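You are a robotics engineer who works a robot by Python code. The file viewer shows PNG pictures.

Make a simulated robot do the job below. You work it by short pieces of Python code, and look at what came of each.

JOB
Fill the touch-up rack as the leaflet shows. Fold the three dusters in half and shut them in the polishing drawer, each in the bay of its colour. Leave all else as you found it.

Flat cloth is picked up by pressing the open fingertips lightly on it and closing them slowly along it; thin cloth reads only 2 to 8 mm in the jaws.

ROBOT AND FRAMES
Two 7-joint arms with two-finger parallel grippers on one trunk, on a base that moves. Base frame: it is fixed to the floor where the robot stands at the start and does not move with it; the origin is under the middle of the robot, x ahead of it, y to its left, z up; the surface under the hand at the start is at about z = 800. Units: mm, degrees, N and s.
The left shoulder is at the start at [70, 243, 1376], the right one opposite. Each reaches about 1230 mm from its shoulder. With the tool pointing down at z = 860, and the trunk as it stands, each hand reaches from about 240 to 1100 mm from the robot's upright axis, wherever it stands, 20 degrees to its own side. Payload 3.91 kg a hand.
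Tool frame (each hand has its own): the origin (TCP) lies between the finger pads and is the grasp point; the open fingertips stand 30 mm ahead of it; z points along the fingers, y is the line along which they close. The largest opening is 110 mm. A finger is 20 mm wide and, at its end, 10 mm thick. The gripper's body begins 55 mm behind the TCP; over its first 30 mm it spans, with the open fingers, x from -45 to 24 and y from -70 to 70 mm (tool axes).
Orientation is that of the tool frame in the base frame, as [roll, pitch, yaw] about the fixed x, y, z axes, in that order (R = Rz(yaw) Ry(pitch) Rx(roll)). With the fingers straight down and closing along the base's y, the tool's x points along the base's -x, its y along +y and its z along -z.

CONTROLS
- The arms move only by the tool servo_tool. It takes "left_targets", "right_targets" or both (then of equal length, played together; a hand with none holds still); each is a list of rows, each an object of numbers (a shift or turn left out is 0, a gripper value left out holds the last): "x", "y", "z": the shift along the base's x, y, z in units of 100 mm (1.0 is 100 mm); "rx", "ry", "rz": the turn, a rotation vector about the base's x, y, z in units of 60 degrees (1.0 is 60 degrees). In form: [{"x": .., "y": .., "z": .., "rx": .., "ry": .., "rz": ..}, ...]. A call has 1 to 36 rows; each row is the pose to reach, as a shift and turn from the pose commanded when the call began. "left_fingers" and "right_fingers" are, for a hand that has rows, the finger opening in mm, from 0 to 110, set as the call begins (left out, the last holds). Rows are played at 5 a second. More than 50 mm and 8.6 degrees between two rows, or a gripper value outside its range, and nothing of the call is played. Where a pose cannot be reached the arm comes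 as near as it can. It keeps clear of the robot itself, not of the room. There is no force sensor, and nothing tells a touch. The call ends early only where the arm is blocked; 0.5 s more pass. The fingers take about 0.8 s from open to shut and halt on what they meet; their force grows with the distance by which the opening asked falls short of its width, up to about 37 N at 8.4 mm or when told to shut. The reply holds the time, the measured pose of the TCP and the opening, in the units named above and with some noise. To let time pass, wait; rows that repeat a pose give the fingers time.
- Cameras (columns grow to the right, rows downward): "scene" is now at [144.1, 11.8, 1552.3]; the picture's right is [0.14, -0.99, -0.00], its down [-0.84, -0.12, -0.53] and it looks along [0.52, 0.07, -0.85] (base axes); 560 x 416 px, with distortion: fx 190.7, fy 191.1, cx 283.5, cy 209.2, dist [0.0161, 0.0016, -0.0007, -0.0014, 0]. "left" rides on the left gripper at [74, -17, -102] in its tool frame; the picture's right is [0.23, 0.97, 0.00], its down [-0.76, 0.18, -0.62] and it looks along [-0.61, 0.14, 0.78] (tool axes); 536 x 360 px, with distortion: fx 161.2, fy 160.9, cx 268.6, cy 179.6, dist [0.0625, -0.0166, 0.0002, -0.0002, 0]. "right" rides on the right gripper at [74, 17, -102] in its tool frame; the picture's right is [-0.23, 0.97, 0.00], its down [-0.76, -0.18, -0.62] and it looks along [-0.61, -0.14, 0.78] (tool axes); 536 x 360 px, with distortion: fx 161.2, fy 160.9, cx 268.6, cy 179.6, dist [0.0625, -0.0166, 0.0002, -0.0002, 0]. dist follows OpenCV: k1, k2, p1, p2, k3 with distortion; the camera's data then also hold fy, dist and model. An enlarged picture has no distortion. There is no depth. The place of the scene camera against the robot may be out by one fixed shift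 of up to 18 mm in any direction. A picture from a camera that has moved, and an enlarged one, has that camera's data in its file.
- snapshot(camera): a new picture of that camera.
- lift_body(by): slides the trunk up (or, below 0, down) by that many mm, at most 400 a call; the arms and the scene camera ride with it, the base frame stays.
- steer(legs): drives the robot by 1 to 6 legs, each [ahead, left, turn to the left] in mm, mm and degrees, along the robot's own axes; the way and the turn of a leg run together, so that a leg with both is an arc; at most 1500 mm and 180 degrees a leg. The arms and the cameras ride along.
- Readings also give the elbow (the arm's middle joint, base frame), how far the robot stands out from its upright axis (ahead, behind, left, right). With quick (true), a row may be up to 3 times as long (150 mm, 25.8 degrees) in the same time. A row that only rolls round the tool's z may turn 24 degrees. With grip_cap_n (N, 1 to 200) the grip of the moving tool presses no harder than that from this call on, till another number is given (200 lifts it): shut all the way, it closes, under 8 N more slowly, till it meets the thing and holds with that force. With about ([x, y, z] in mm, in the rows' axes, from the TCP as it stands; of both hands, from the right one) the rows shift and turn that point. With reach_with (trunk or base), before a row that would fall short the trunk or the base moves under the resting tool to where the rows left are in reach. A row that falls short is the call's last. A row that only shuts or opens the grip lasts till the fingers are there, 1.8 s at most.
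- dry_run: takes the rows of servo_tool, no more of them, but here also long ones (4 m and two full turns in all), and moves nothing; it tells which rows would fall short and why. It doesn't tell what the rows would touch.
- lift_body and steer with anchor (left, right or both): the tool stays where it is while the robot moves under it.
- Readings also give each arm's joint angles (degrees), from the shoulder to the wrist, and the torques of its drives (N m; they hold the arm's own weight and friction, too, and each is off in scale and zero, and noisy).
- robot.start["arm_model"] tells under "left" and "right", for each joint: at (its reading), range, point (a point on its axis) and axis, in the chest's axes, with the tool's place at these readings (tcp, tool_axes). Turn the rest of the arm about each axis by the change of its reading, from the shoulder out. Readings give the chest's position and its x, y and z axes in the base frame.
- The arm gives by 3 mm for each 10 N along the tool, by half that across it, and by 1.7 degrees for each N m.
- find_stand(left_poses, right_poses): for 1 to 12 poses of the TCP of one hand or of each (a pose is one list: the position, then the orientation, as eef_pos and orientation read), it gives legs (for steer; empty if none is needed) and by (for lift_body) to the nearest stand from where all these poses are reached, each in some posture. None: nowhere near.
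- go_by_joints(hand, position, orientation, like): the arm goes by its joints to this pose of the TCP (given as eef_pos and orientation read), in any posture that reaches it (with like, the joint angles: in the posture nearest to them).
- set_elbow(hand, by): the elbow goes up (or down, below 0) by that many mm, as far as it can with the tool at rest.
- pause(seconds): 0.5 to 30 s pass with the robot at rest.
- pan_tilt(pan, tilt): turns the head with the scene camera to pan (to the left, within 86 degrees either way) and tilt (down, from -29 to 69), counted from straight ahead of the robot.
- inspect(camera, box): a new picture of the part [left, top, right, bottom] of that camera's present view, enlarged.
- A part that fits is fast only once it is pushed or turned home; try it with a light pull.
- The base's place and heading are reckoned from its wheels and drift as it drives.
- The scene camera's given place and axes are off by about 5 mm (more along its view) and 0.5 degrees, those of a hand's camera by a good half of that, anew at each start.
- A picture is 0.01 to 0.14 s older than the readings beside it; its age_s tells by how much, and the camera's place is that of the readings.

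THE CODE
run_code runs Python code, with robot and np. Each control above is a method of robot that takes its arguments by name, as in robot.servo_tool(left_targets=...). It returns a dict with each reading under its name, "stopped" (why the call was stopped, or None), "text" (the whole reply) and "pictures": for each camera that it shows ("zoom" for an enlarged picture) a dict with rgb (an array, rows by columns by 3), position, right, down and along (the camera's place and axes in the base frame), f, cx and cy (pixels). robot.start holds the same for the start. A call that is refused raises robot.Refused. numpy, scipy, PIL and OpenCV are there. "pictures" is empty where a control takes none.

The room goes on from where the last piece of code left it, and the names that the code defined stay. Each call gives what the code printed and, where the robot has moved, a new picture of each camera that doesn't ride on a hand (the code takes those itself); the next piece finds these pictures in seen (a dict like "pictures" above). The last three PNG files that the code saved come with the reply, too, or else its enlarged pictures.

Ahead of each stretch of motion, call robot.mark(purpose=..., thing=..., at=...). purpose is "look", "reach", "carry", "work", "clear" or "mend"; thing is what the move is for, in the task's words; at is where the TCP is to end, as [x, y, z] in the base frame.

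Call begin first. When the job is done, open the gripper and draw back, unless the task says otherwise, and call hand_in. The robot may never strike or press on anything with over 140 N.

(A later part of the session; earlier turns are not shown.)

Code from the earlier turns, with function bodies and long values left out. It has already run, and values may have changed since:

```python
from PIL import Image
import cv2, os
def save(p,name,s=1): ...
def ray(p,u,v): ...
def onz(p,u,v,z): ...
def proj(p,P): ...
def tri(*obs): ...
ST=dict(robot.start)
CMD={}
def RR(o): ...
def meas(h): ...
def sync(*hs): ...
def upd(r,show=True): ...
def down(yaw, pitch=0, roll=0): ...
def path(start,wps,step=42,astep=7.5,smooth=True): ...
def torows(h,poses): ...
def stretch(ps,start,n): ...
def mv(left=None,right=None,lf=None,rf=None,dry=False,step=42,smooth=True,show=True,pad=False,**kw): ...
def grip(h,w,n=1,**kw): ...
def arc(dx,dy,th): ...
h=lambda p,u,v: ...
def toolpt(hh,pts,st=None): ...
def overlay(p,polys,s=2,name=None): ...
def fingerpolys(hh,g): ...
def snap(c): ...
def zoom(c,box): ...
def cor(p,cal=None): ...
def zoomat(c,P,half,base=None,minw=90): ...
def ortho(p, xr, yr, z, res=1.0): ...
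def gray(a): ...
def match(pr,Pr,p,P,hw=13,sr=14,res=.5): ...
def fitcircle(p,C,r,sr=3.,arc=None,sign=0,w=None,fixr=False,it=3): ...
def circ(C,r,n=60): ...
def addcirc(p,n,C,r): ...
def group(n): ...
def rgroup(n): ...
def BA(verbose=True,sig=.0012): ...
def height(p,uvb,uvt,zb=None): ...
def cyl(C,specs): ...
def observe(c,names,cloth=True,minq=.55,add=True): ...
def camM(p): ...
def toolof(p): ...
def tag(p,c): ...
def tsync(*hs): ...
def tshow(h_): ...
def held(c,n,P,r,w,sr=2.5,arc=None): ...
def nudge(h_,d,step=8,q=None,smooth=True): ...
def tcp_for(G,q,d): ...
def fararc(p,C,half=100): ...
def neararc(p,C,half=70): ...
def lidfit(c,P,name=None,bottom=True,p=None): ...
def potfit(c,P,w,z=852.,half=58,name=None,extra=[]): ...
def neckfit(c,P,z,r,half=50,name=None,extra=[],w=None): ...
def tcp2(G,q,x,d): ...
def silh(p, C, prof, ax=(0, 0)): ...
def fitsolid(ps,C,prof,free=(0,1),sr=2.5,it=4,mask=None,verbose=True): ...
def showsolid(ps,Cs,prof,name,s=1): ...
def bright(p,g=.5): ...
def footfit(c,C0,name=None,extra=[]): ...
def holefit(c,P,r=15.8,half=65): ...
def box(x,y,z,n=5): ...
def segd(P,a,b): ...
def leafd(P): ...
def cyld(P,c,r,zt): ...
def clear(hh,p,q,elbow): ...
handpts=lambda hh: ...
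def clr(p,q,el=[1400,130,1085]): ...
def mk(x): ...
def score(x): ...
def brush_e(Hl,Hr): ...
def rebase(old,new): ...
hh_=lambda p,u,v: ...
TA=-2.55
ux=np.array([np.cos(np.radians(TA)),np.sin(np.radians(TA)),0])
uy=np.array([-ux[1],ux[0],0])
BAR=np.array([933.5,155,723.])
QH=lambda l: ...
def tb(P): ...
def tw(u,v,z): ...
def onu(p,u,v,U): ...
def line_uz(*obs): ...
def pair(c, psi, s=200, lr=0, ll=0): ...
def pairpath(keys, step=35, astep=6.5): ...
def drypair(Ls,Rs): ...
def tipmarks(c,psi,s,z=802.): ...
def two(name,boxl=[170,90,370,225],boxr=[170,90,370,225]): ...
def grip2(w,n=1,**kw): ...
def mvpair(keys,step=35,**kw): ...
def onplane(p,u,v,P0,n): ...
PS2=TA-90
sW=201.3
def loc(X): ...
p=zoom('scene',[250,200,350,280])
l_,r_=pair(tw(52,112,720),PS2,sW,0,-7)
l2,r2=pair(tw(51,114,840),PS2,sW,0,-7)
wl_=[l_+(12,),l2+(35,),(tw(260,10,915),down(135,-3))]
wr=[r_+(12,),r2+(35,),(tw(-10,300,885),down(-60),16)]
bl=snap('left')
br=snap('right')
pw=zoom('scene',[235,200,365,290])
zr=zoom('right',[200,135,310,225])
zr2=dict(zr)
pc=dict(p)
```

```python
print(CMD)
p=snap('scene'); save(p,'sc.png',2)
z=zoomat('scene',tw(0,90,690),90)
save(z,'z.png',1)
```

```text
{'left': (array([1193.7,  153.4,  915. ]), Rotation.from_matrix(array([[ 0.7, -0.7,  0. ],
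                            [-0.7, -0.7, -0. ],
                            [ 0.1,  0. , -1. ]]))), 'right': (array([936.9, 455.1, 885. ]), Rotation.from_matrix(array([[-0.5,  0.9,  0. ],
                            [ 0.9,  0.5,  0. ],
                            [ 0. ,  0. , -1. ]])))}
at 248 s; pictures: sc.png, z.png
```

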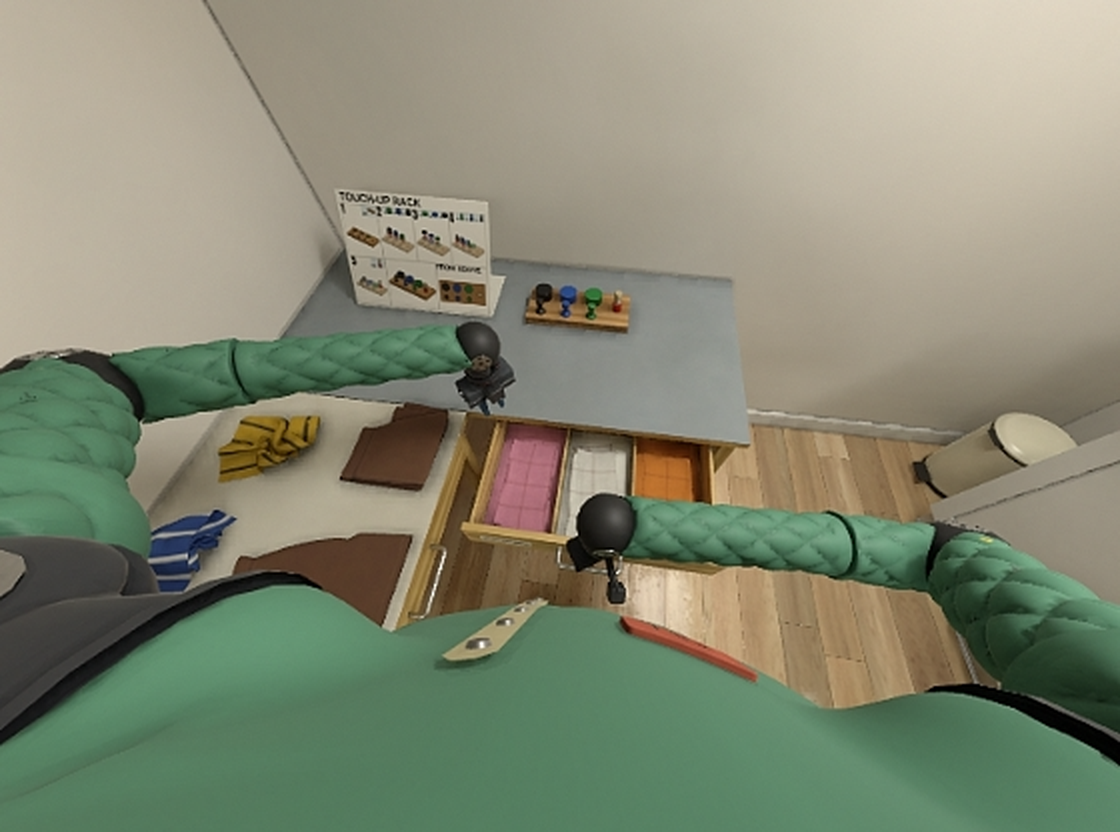

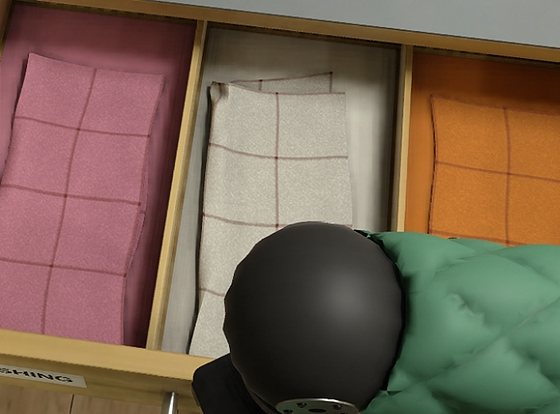

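```python
pr=snap('right'); pl=snap('left')
zr=zoomat('right',tw(0,100,690),130)
save(zr,'zr.png',2)
zl=zoomat('left',tw(0,100,690),130)
save(zl,'zl.png',2)
o=ortho(zr,(933.5-160,933.5+160),(155-90,155+270),686,res=0.4)
Image.fromarray(o).save('o.png')
```

```text
at 248 s; pictures: zr.png, zl.png, o.png
```

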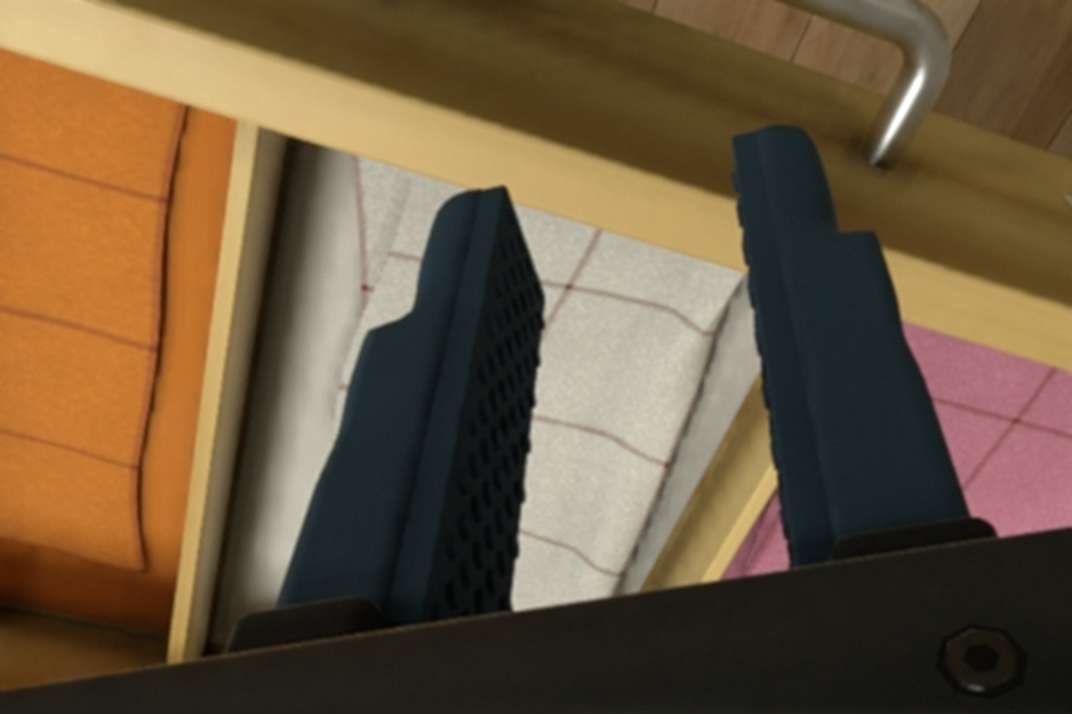

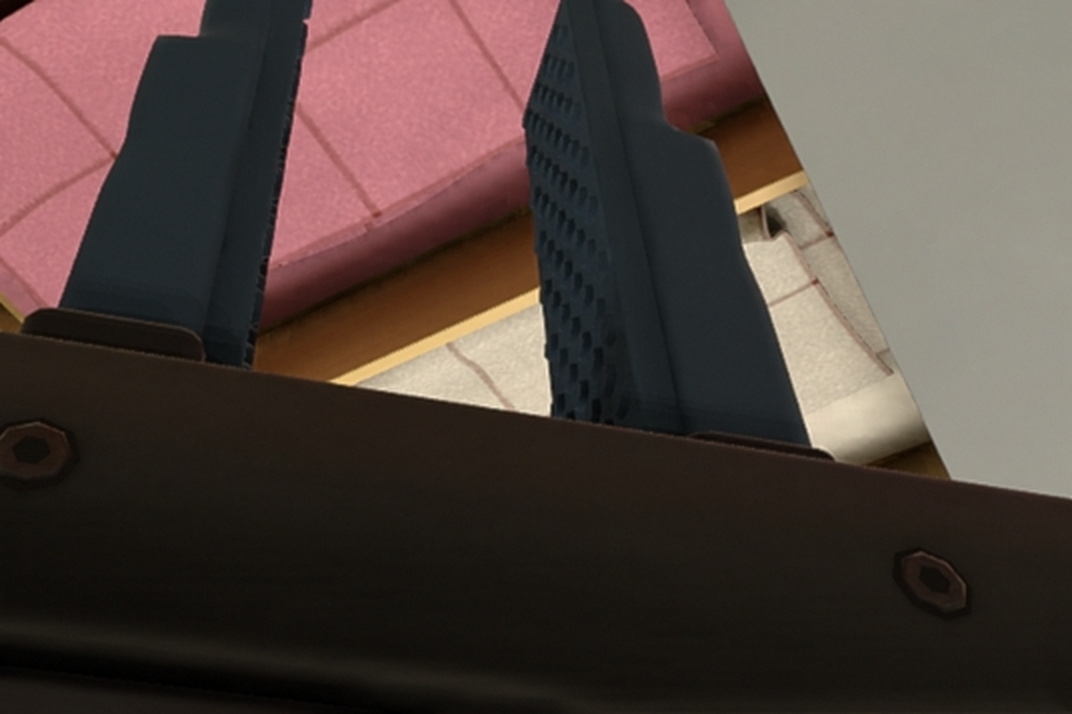

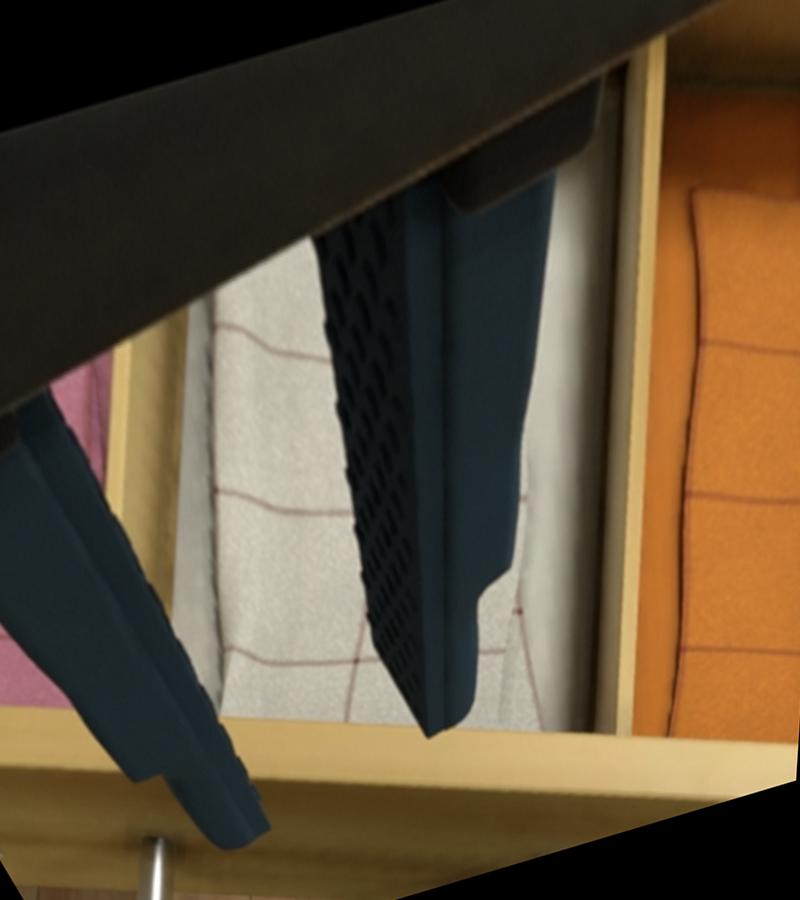

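```python
B3=BAR+uy*300
print(B3,ux,uy)
pts=np.array([B3+ux*a for a in np.linspace(-60,60,7)])
im=pr['rgb'].astype('uint8').copy(); im=cv2.resize(im,None,fx=2,fy=2,interpolation=cv2.INTER_CUBIC)
for u_,v_ in proj(cor(pr),pts): cv2.circle(im,(int(u_*2+.5),int(v_*2+.5)),2,(255,0,0),-1)
Image.fromarray(im).save('ov.png')
zs=zoomat('scene',B3,90); im=zs['rgb'].astype('uint8').copy(); im=cv2.resize(im,None,fx=2,fy=2,interpolation=cv2.INTER_CUBIC)
for u_,v_ in proj(cor(zs),pts): cv2.circle(im,(int(u_*2+.5),int(v_*2+.5)),2,(255,0,0),-1)
Image.fromarray(im).save('ov2.png')
q=QH(13); G=tcp_for(B3,q,18); pre=G-q.apply([0,0,60])
print(G,pre)
W=[(pre,q),(G,q)]+[(tcp_for(BAR+uy*s,QH(l),18),QH(l)) for s,l in ((200,25),(110,35),(0,45))]
mv(right=W,dry=True)
```

```text
[946.8 454.7 723. ] [ 1. -0.  0.] [0. 1. 0.]
[947.  458.7 740.5] [947.6 472.2 799. ]
21 rows: every row is in reach
at 248 s; pictures: scene, ov.png, ov2.png
```

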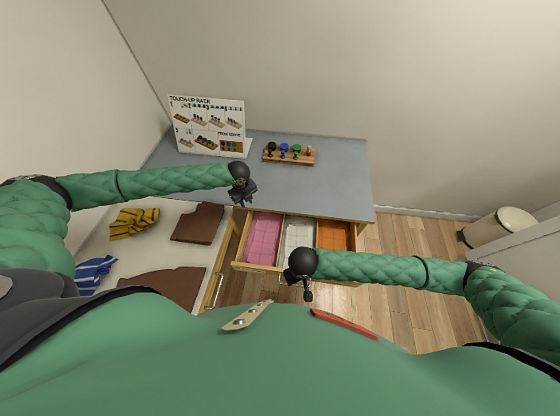

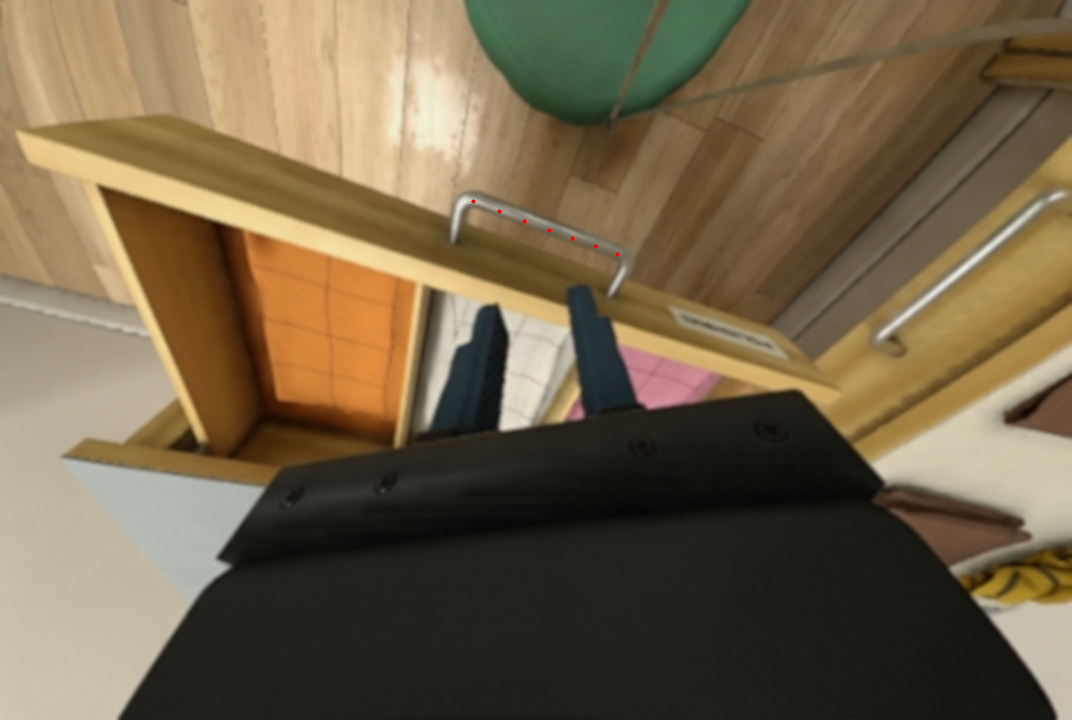

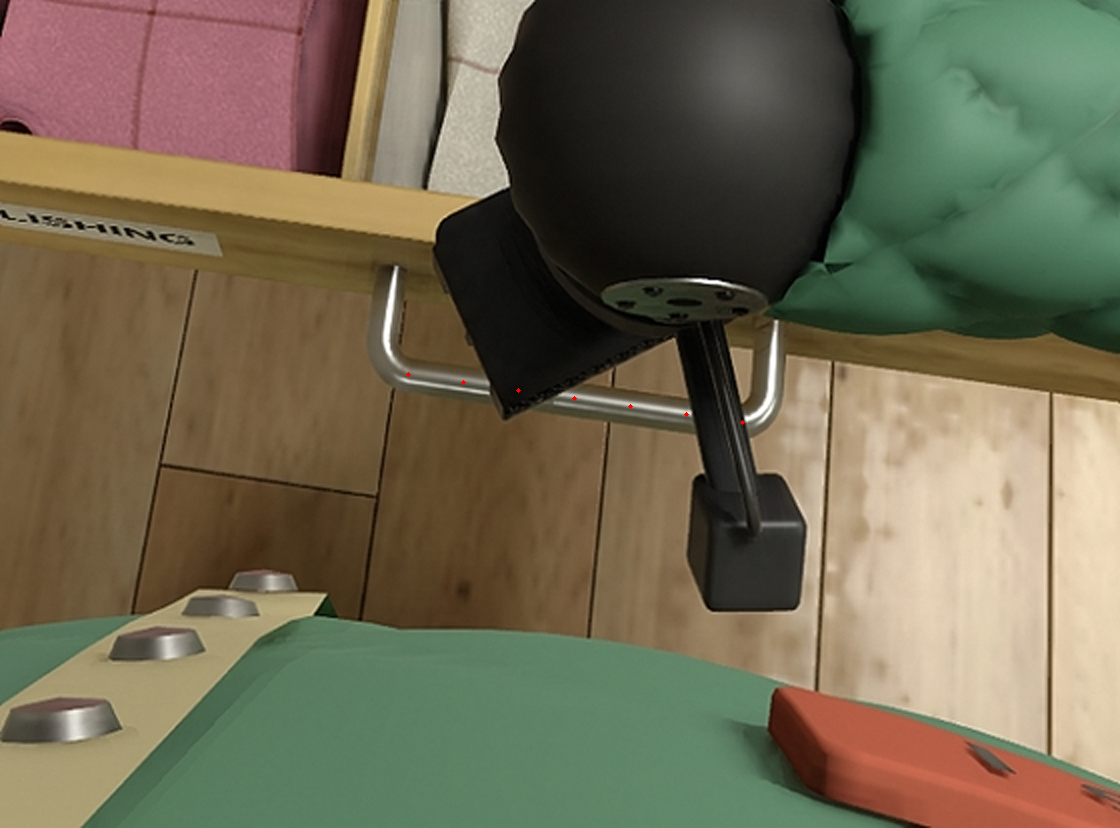

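```python
BAR2=np.array([933.5,156,722.])
q=QH(13); G=tcp_for(BAR2+uy*300,q,18); pre=G-q.apply([0,0,60])
robot.mark(purpose='reach',thing='polishing drawer handle',at=[float(x) for x in G])
mv(right=[(pre,q),(G,q,22)],rf=30)
a=snap('right'); save(a,'r.png',2)
tshow('right')
print(ST.keys() if hasattr(ST,'keys') else ST)
```

```text
t 250.9 stopped None
  left [1191.5, 155.1, 914.9] [179.9, -2.8, -45.4] gap 29.3 elbow [1611.2, 402.1, 1224.7] err [-2.2  1.7 -0.1]
  right [946.5, 458.7, 740.7] [-167.4, -0.3, 177.5] gap 29.5 elbow [485.1, 394.1, 1072.5] err [-0.5 -1.   1.2]
 true right [947.17 459.68 740.83] off [ 0.14 -0.07  1.29] [ 0.14  0.38 -0.09]
dict_keys(['stopped', 'text', 't', 'left_eef_pos', 'left_orientation', 'left_finger_gap', 'left_joint angles', 'left_joint torques', 'left_elbow', 'right_eef_pos', 'right_orientation', 'right_finger_gap', 'right_joint angles', 'right_joint torques', 'right_elbow', 'trunk travel left (down, up)', 'robot x, y, heading', 'stands out', 'chest position', 'chest axes', 'head pan, tilt', 'pictures', 'arm_model', "left joints allow a turn about the tool's z of", 'cut short', "right joints allow a turn about the tool's z of"])
at 251 s; pictures: scene, r.png
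```

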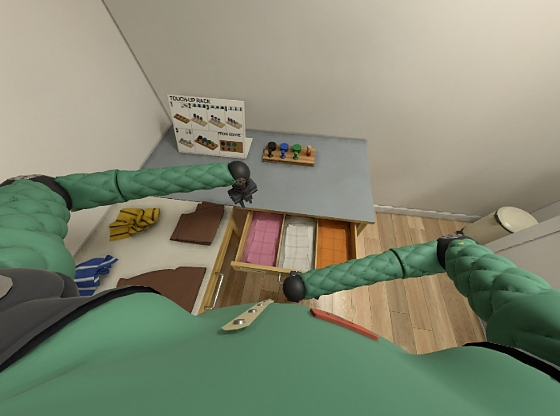

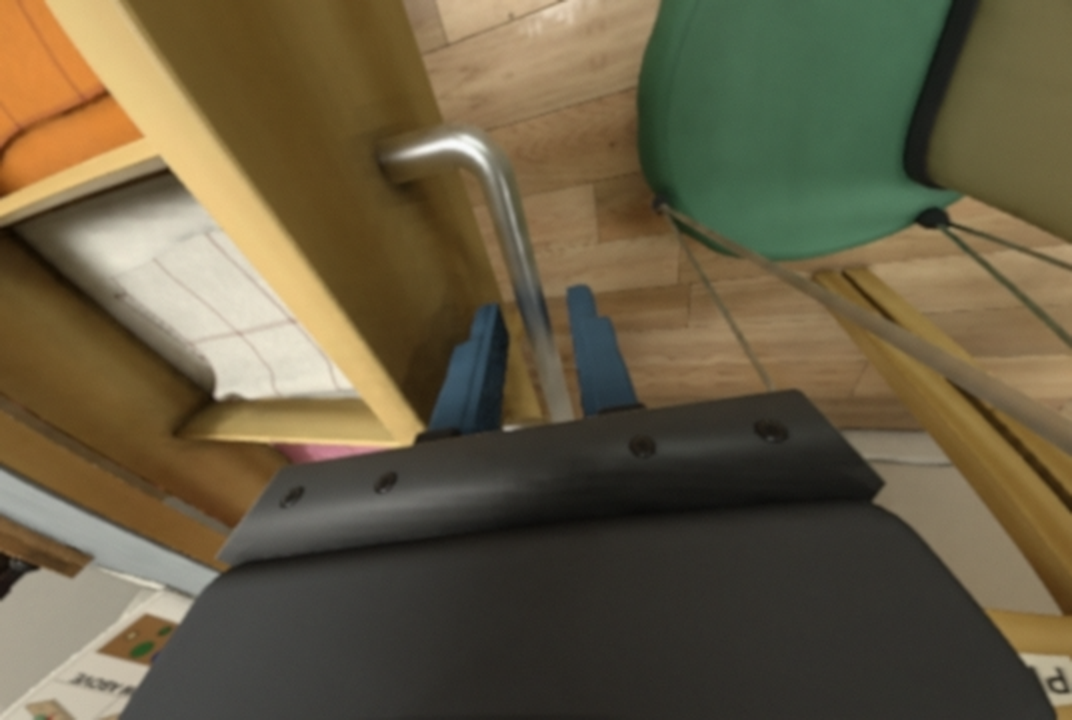

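```python
zs=zoomat('scene',tw(0,100,690),230); save(zs,'zs.png',2)
zw=zoomat('scene',tw(0,100,690),130); save(zw,'zw.png',2)
o=ortho(zw,(933.5-160,933.5+160),(155-90,155+270),686,res=0.4)
Image.fromarray(o).save('o.png')
```

```text
at 251 s; pictures: zs.png, zw.png, o.png
```

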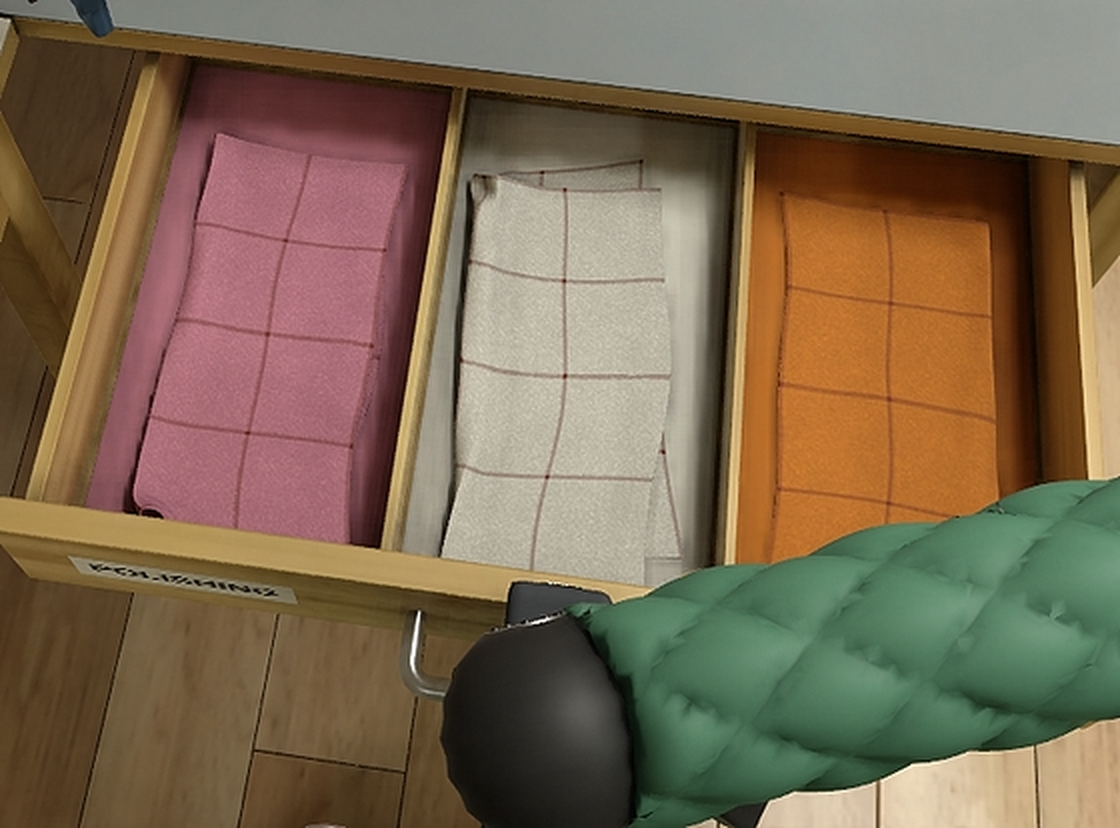

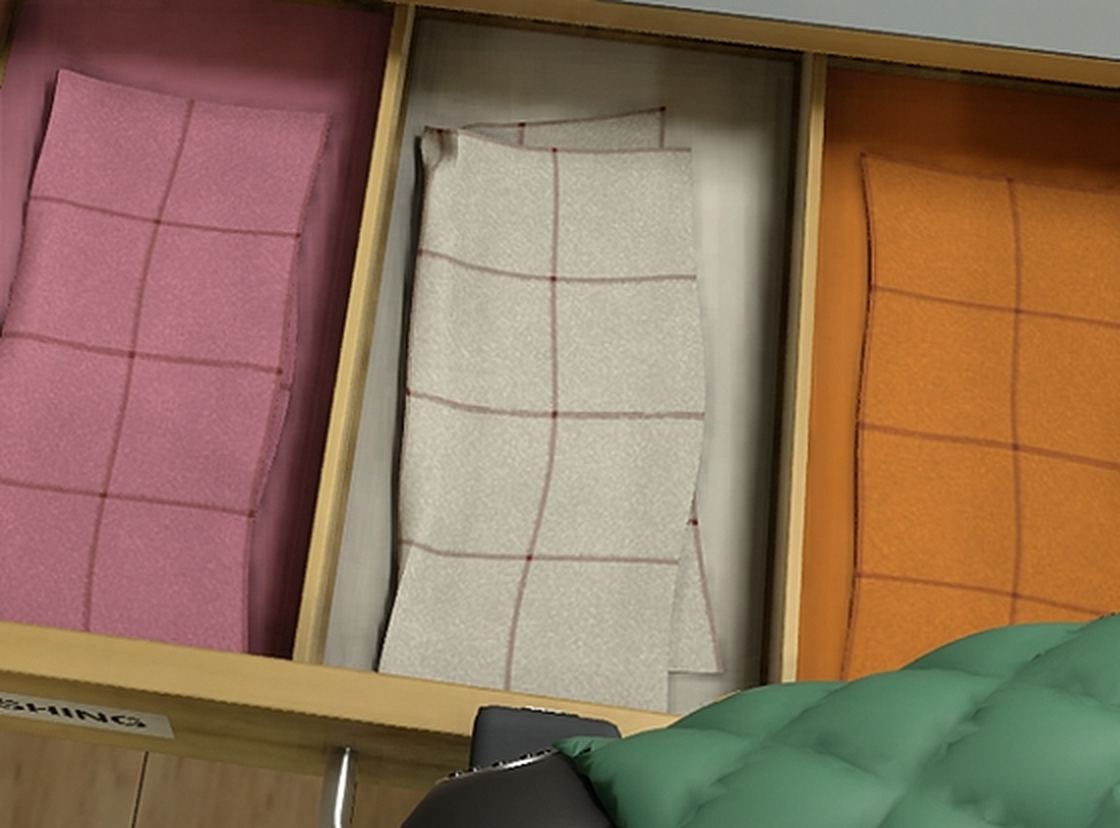

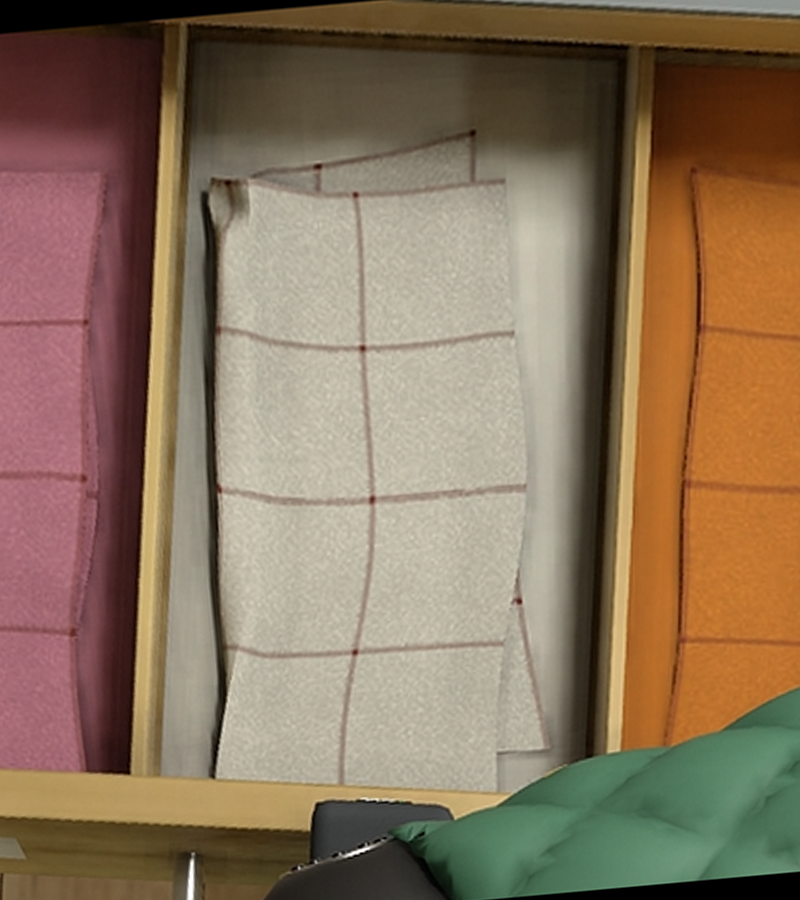

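```python
Gend=tcp_for(BAR2,QH(45),18)
robot.mark(purpose='work',thing='polishing drawer',at=[float(x) for x in Gend])
r=grip('right',0)
assert 8<r['right_finger_gap']<15
print(r['right_joint torques'])
W=[(tcp_for(BAR2+uy*s,QH(l),18),QH(l),st) for s,l,st in ((280,15,12),(200,25,24),(110,35,24),(35,43,20),(12,45,10),(1,45,5))]
r=mv(right=W)
print(r['right_joint torques'])
tshow('right')
a=snap('right'); save(a,'r.png',2)
a=snap('left'); save(a,'l.png',2)
```

```text
grip right 0 -> 11.6 None
[21.46, 0.79, 6.39, 14.47, 0.99, 0.03, 0.08]
t 256.3 stopped None
  left [1191.2, 154.9, 914.8] [179.9, -2.8, -45.4] gap 29.3 elbow [1611.2, 402.1, 1224.7] err [-2.5  1.5 -0.2]
  right [933.1, 172.5, 733.6] [-135.7, 0.1, 177.8] gap 11.6 elbow [503.6, 331.0, 1122.1] err [-1.   2.8 -1.1]
[39.09, 0.88, 14.57, 8.26, -1.13, -1.26, 0.12]
 true right [932.13 172.9  733.61] off [-1.99  3.18 -1.12] [ 0.8  -0.04  0.27]
at 256 s; pictures: scene, r.png, l.png
```

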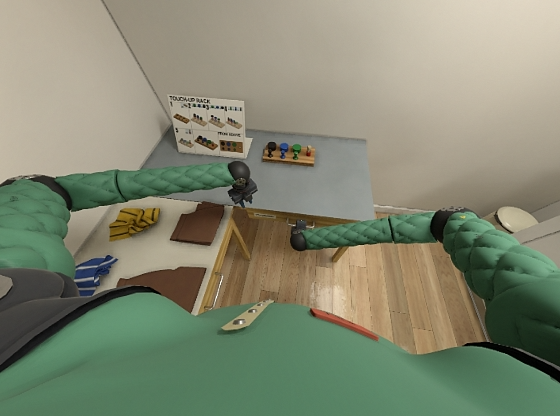

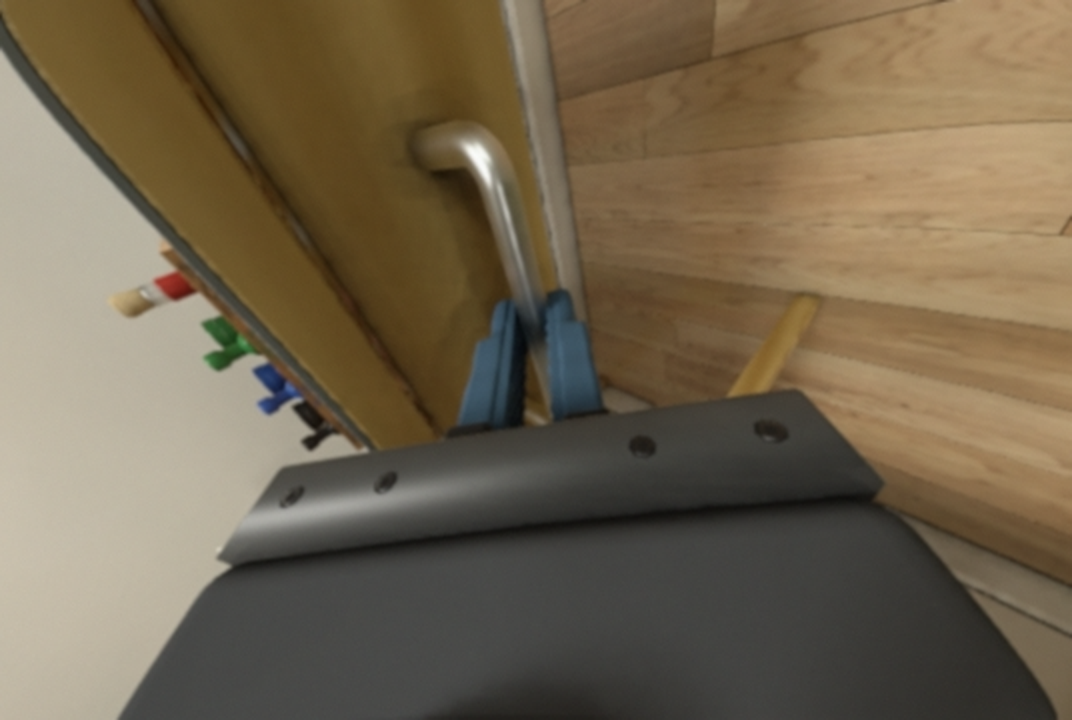

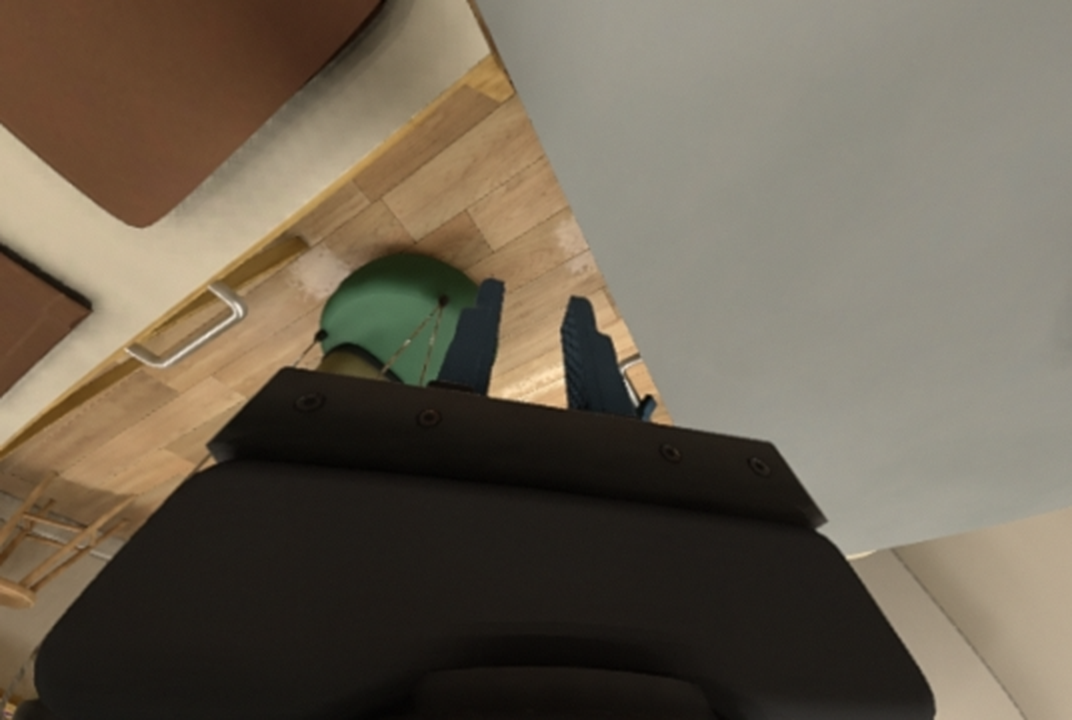

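```python
a=snap('right')
zs=zoomat('scene',BAR2,60)
for p_,nm in ((a,'ov.png'),(zs,'ov2.png')):
    im=cv2.resize(p_['rgb'].astype('uint8').copy(),None,fx=2,fy=2,interpolation=cv2.INTER_CUBIC)
    for s,c in ((0,(255,0,0)),(10,(0,255,0))):
        pts=np.array([BAR2+uy*s+ux*k for k in np.linspace(-60,60,7)])
        for u_,v_ in proj(cor(p_),pts): cv2.circle(im,(int(u_*2+.5),int(v_*2+.5)),2,c,-1)
    Image.fromarray(im).save(nm)
```

```text
at 256 s; pictures: ov.png, ov2.png
```

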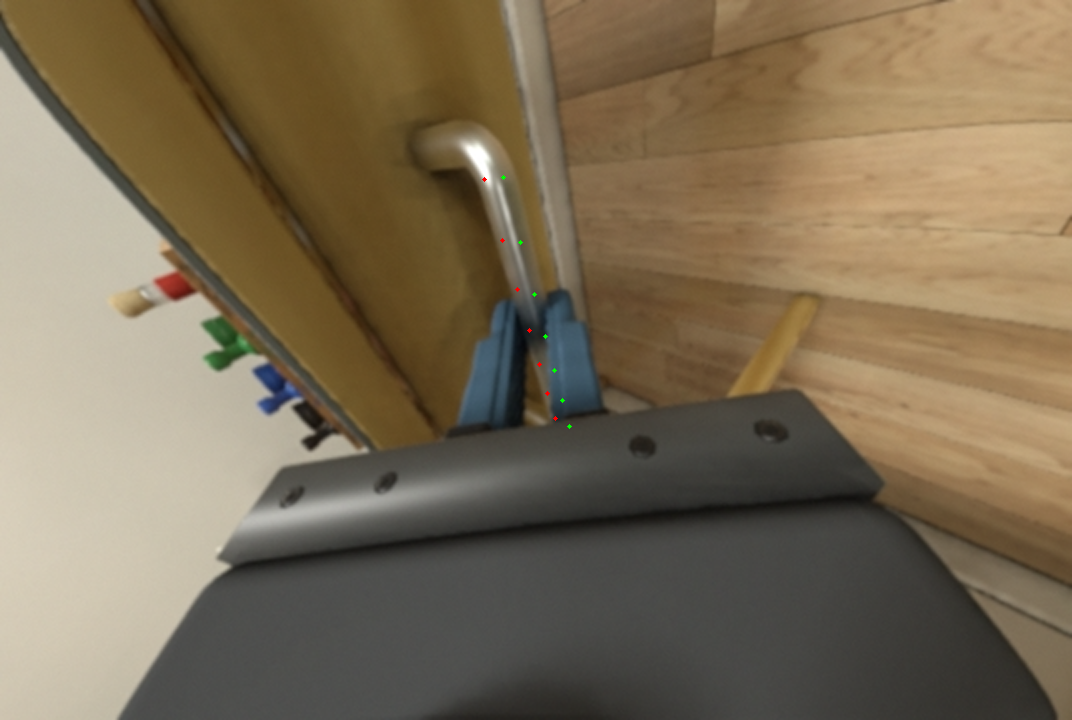

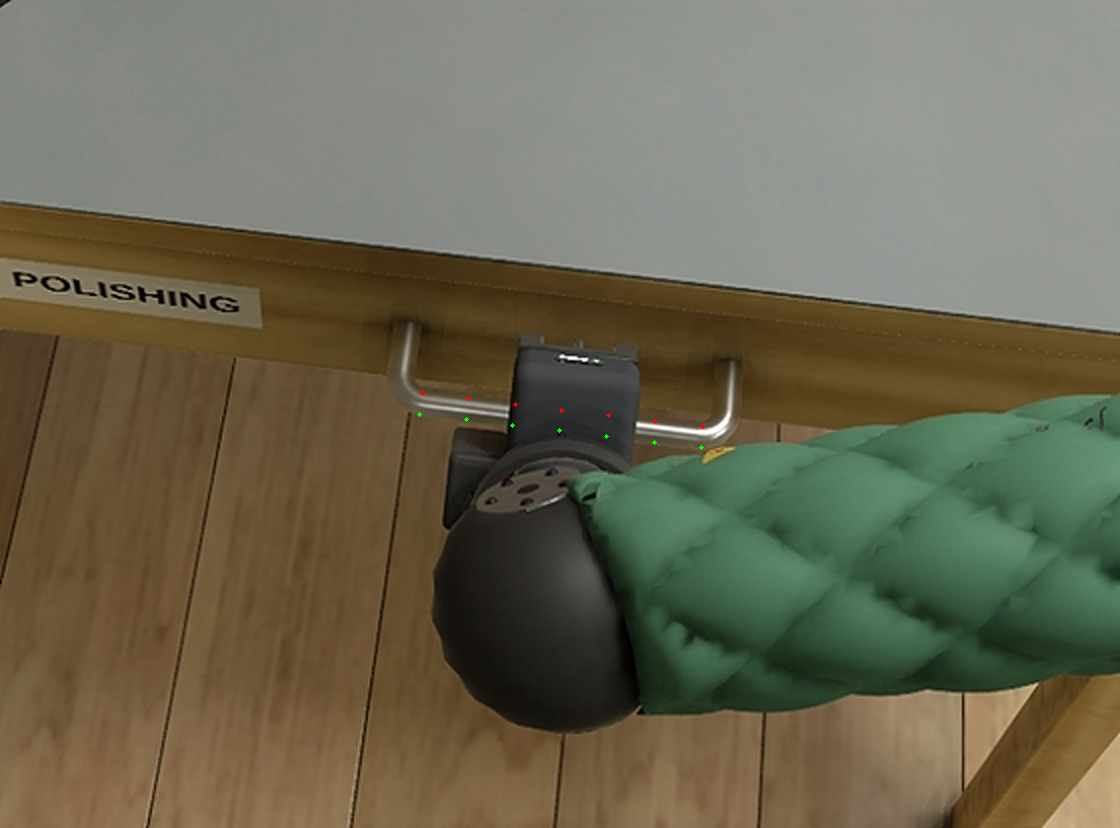

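```python
robot.mark(purpose='work',thing='polishing drawer',at=[float(x) for x in CMD['right'][0]-uy*7.5])
r=nudge('right',-uy*7.5,step=3)
print(r['right_joint torques'],r['right_finger_gap'])
tshow('right')
a=snap('right')
zs=zoomat('scene',BAR2,60)
for p_,nm in ((a,'ov.png'),(zs,'ov2.png')):
    im=cv2.resize(p_['rgb'].astype('uint8').copy(),None,fx=2,fy=2,interpolation=cv2.INTER_CUBIC)
    for s,c in ((0,(255,0,0)),(10,(0,255,0))):
        pts=np.array([BAR2+uy*s+ux*k for k in np.linspace(-60,60,7)])
        for u_,v_ in proj(cor(p_),pts): cv2.circle(im,(int(u_*2+.5),int(v_*2+.5)),2,c,-1)
    Image.fromarray(im).save(nm)
```

```text
[42.85, 2.44, 17.1, 5.39, -1.65, -0.85, -0.02] 11.6
 true right [931.98 166.68 734.42] off [-1.8   4.46 -0.31] [ 0.7  -0.01  0.26]
at 257 s; pictures: scene, ov.png, ov2.png
```

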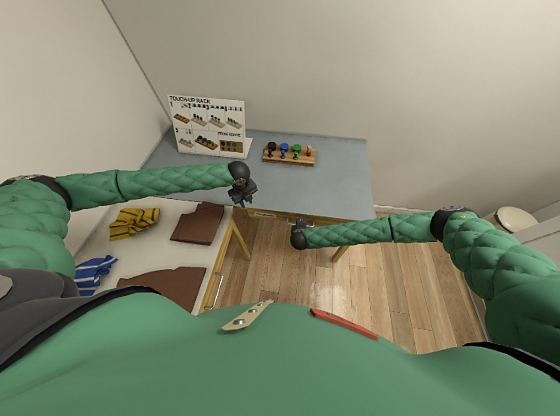

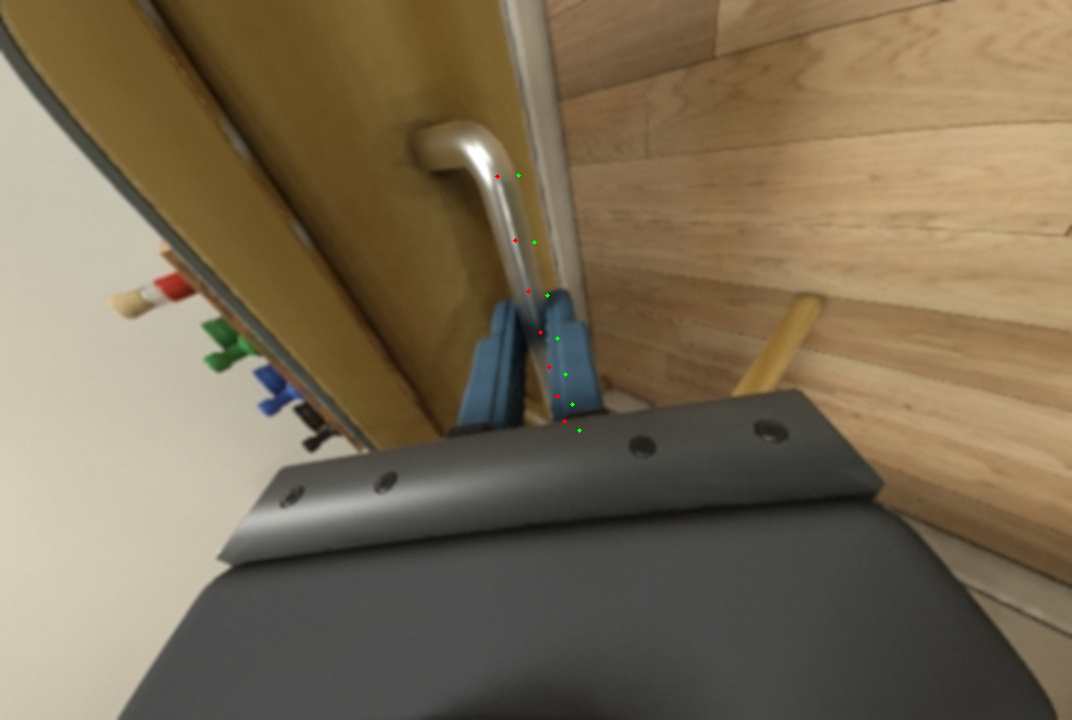

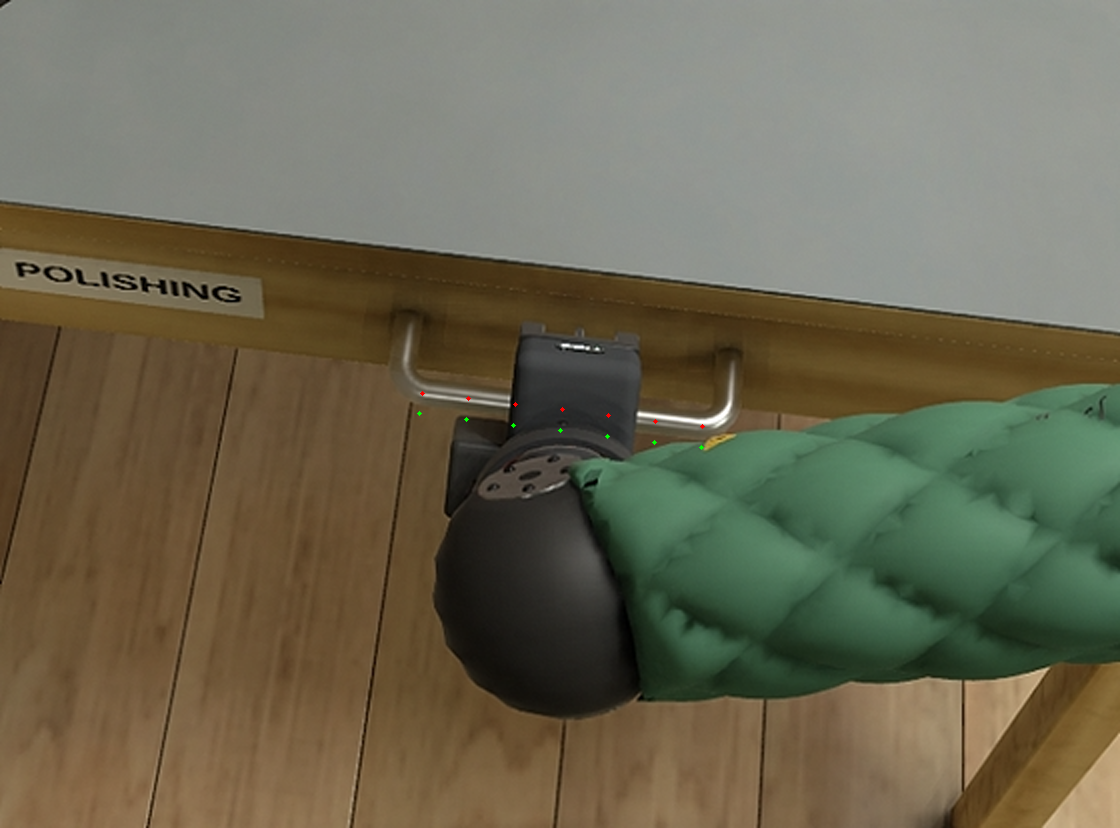

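```python
q=QH(45)
P0=CMD['right'][0]+uy*4
P1=P0-q.apply([0,0,70])
PR=tw(-130,190,930); PL=tw(215,150,990)
robot.mark(purpose='clear',thing='polishing drawer',at=[float(x) for x in PR])
r=mv(right=[(P0,q,2)],rf=27,smooth=False,show=False)
print(r['right_finger_gap'],r['t'])
assert r['right_finger_gap']>22
qR=down(TA-30,0,-15)
mv(right=[(P1,q,24),(PR,qR)],left=[(PL,CMD['left'][1])],dry=True)
```

```text
26.7 258.3
11 rows: every row is in reach
at 258 s; pictures: scene
```

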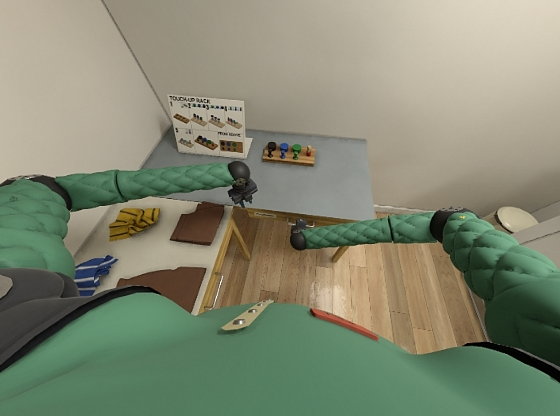

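```python
mv(right=[(P1,q,30)],smooth=False,show=False)
mv(right=[(PR,qR)],left=[(PL,CMD['left'][1])],lf=80,rf=80)
zs=zoomat('scene',BAR2,60)
im=cv2.resize(zs['rgb'].astype('uint8').copy(),None,fx=2,fy=2,interpolation=cv2.INTER_CUBIC)
for s,c in ((0,(255,0,0)),(10,(0,255,0))):
    pts=np.array([BAR2+uy*s+ux*k for k in np.linspace(-60,60,7)])
    for u_,v_ in proj(cor(zs),pts): cv2.circle(im,(int(u_*2+.5),int(v_*2+.5)),2,c,-1)
Image.fromarray(im).save('ov2.png')
z1=zoom('scene',[160,85,330,211]); save(z1,'z1.png',2)
z2=zoom('scene',[245,120,335,187]); save(z2,'z2.png',2)
```

```text
t 261.3 stopped None
  left [1155.1, 296.4, 989.0] [-180.0, -2.7, -45.0] gap 79.7 elbow [1631.5, 422.4, 1237.6] err [ 0.1  1.1 -1. ]
  right [811.0, 347.9, 929.3] [-164.9, -0.2, 147.5] gap 79.6 elbow [341.5, 413.5, 1187.0] err [-1.1 -2.7 -0.7]
at 261 s; pictures: scene, ov2.png, z1.png, z2.png
```

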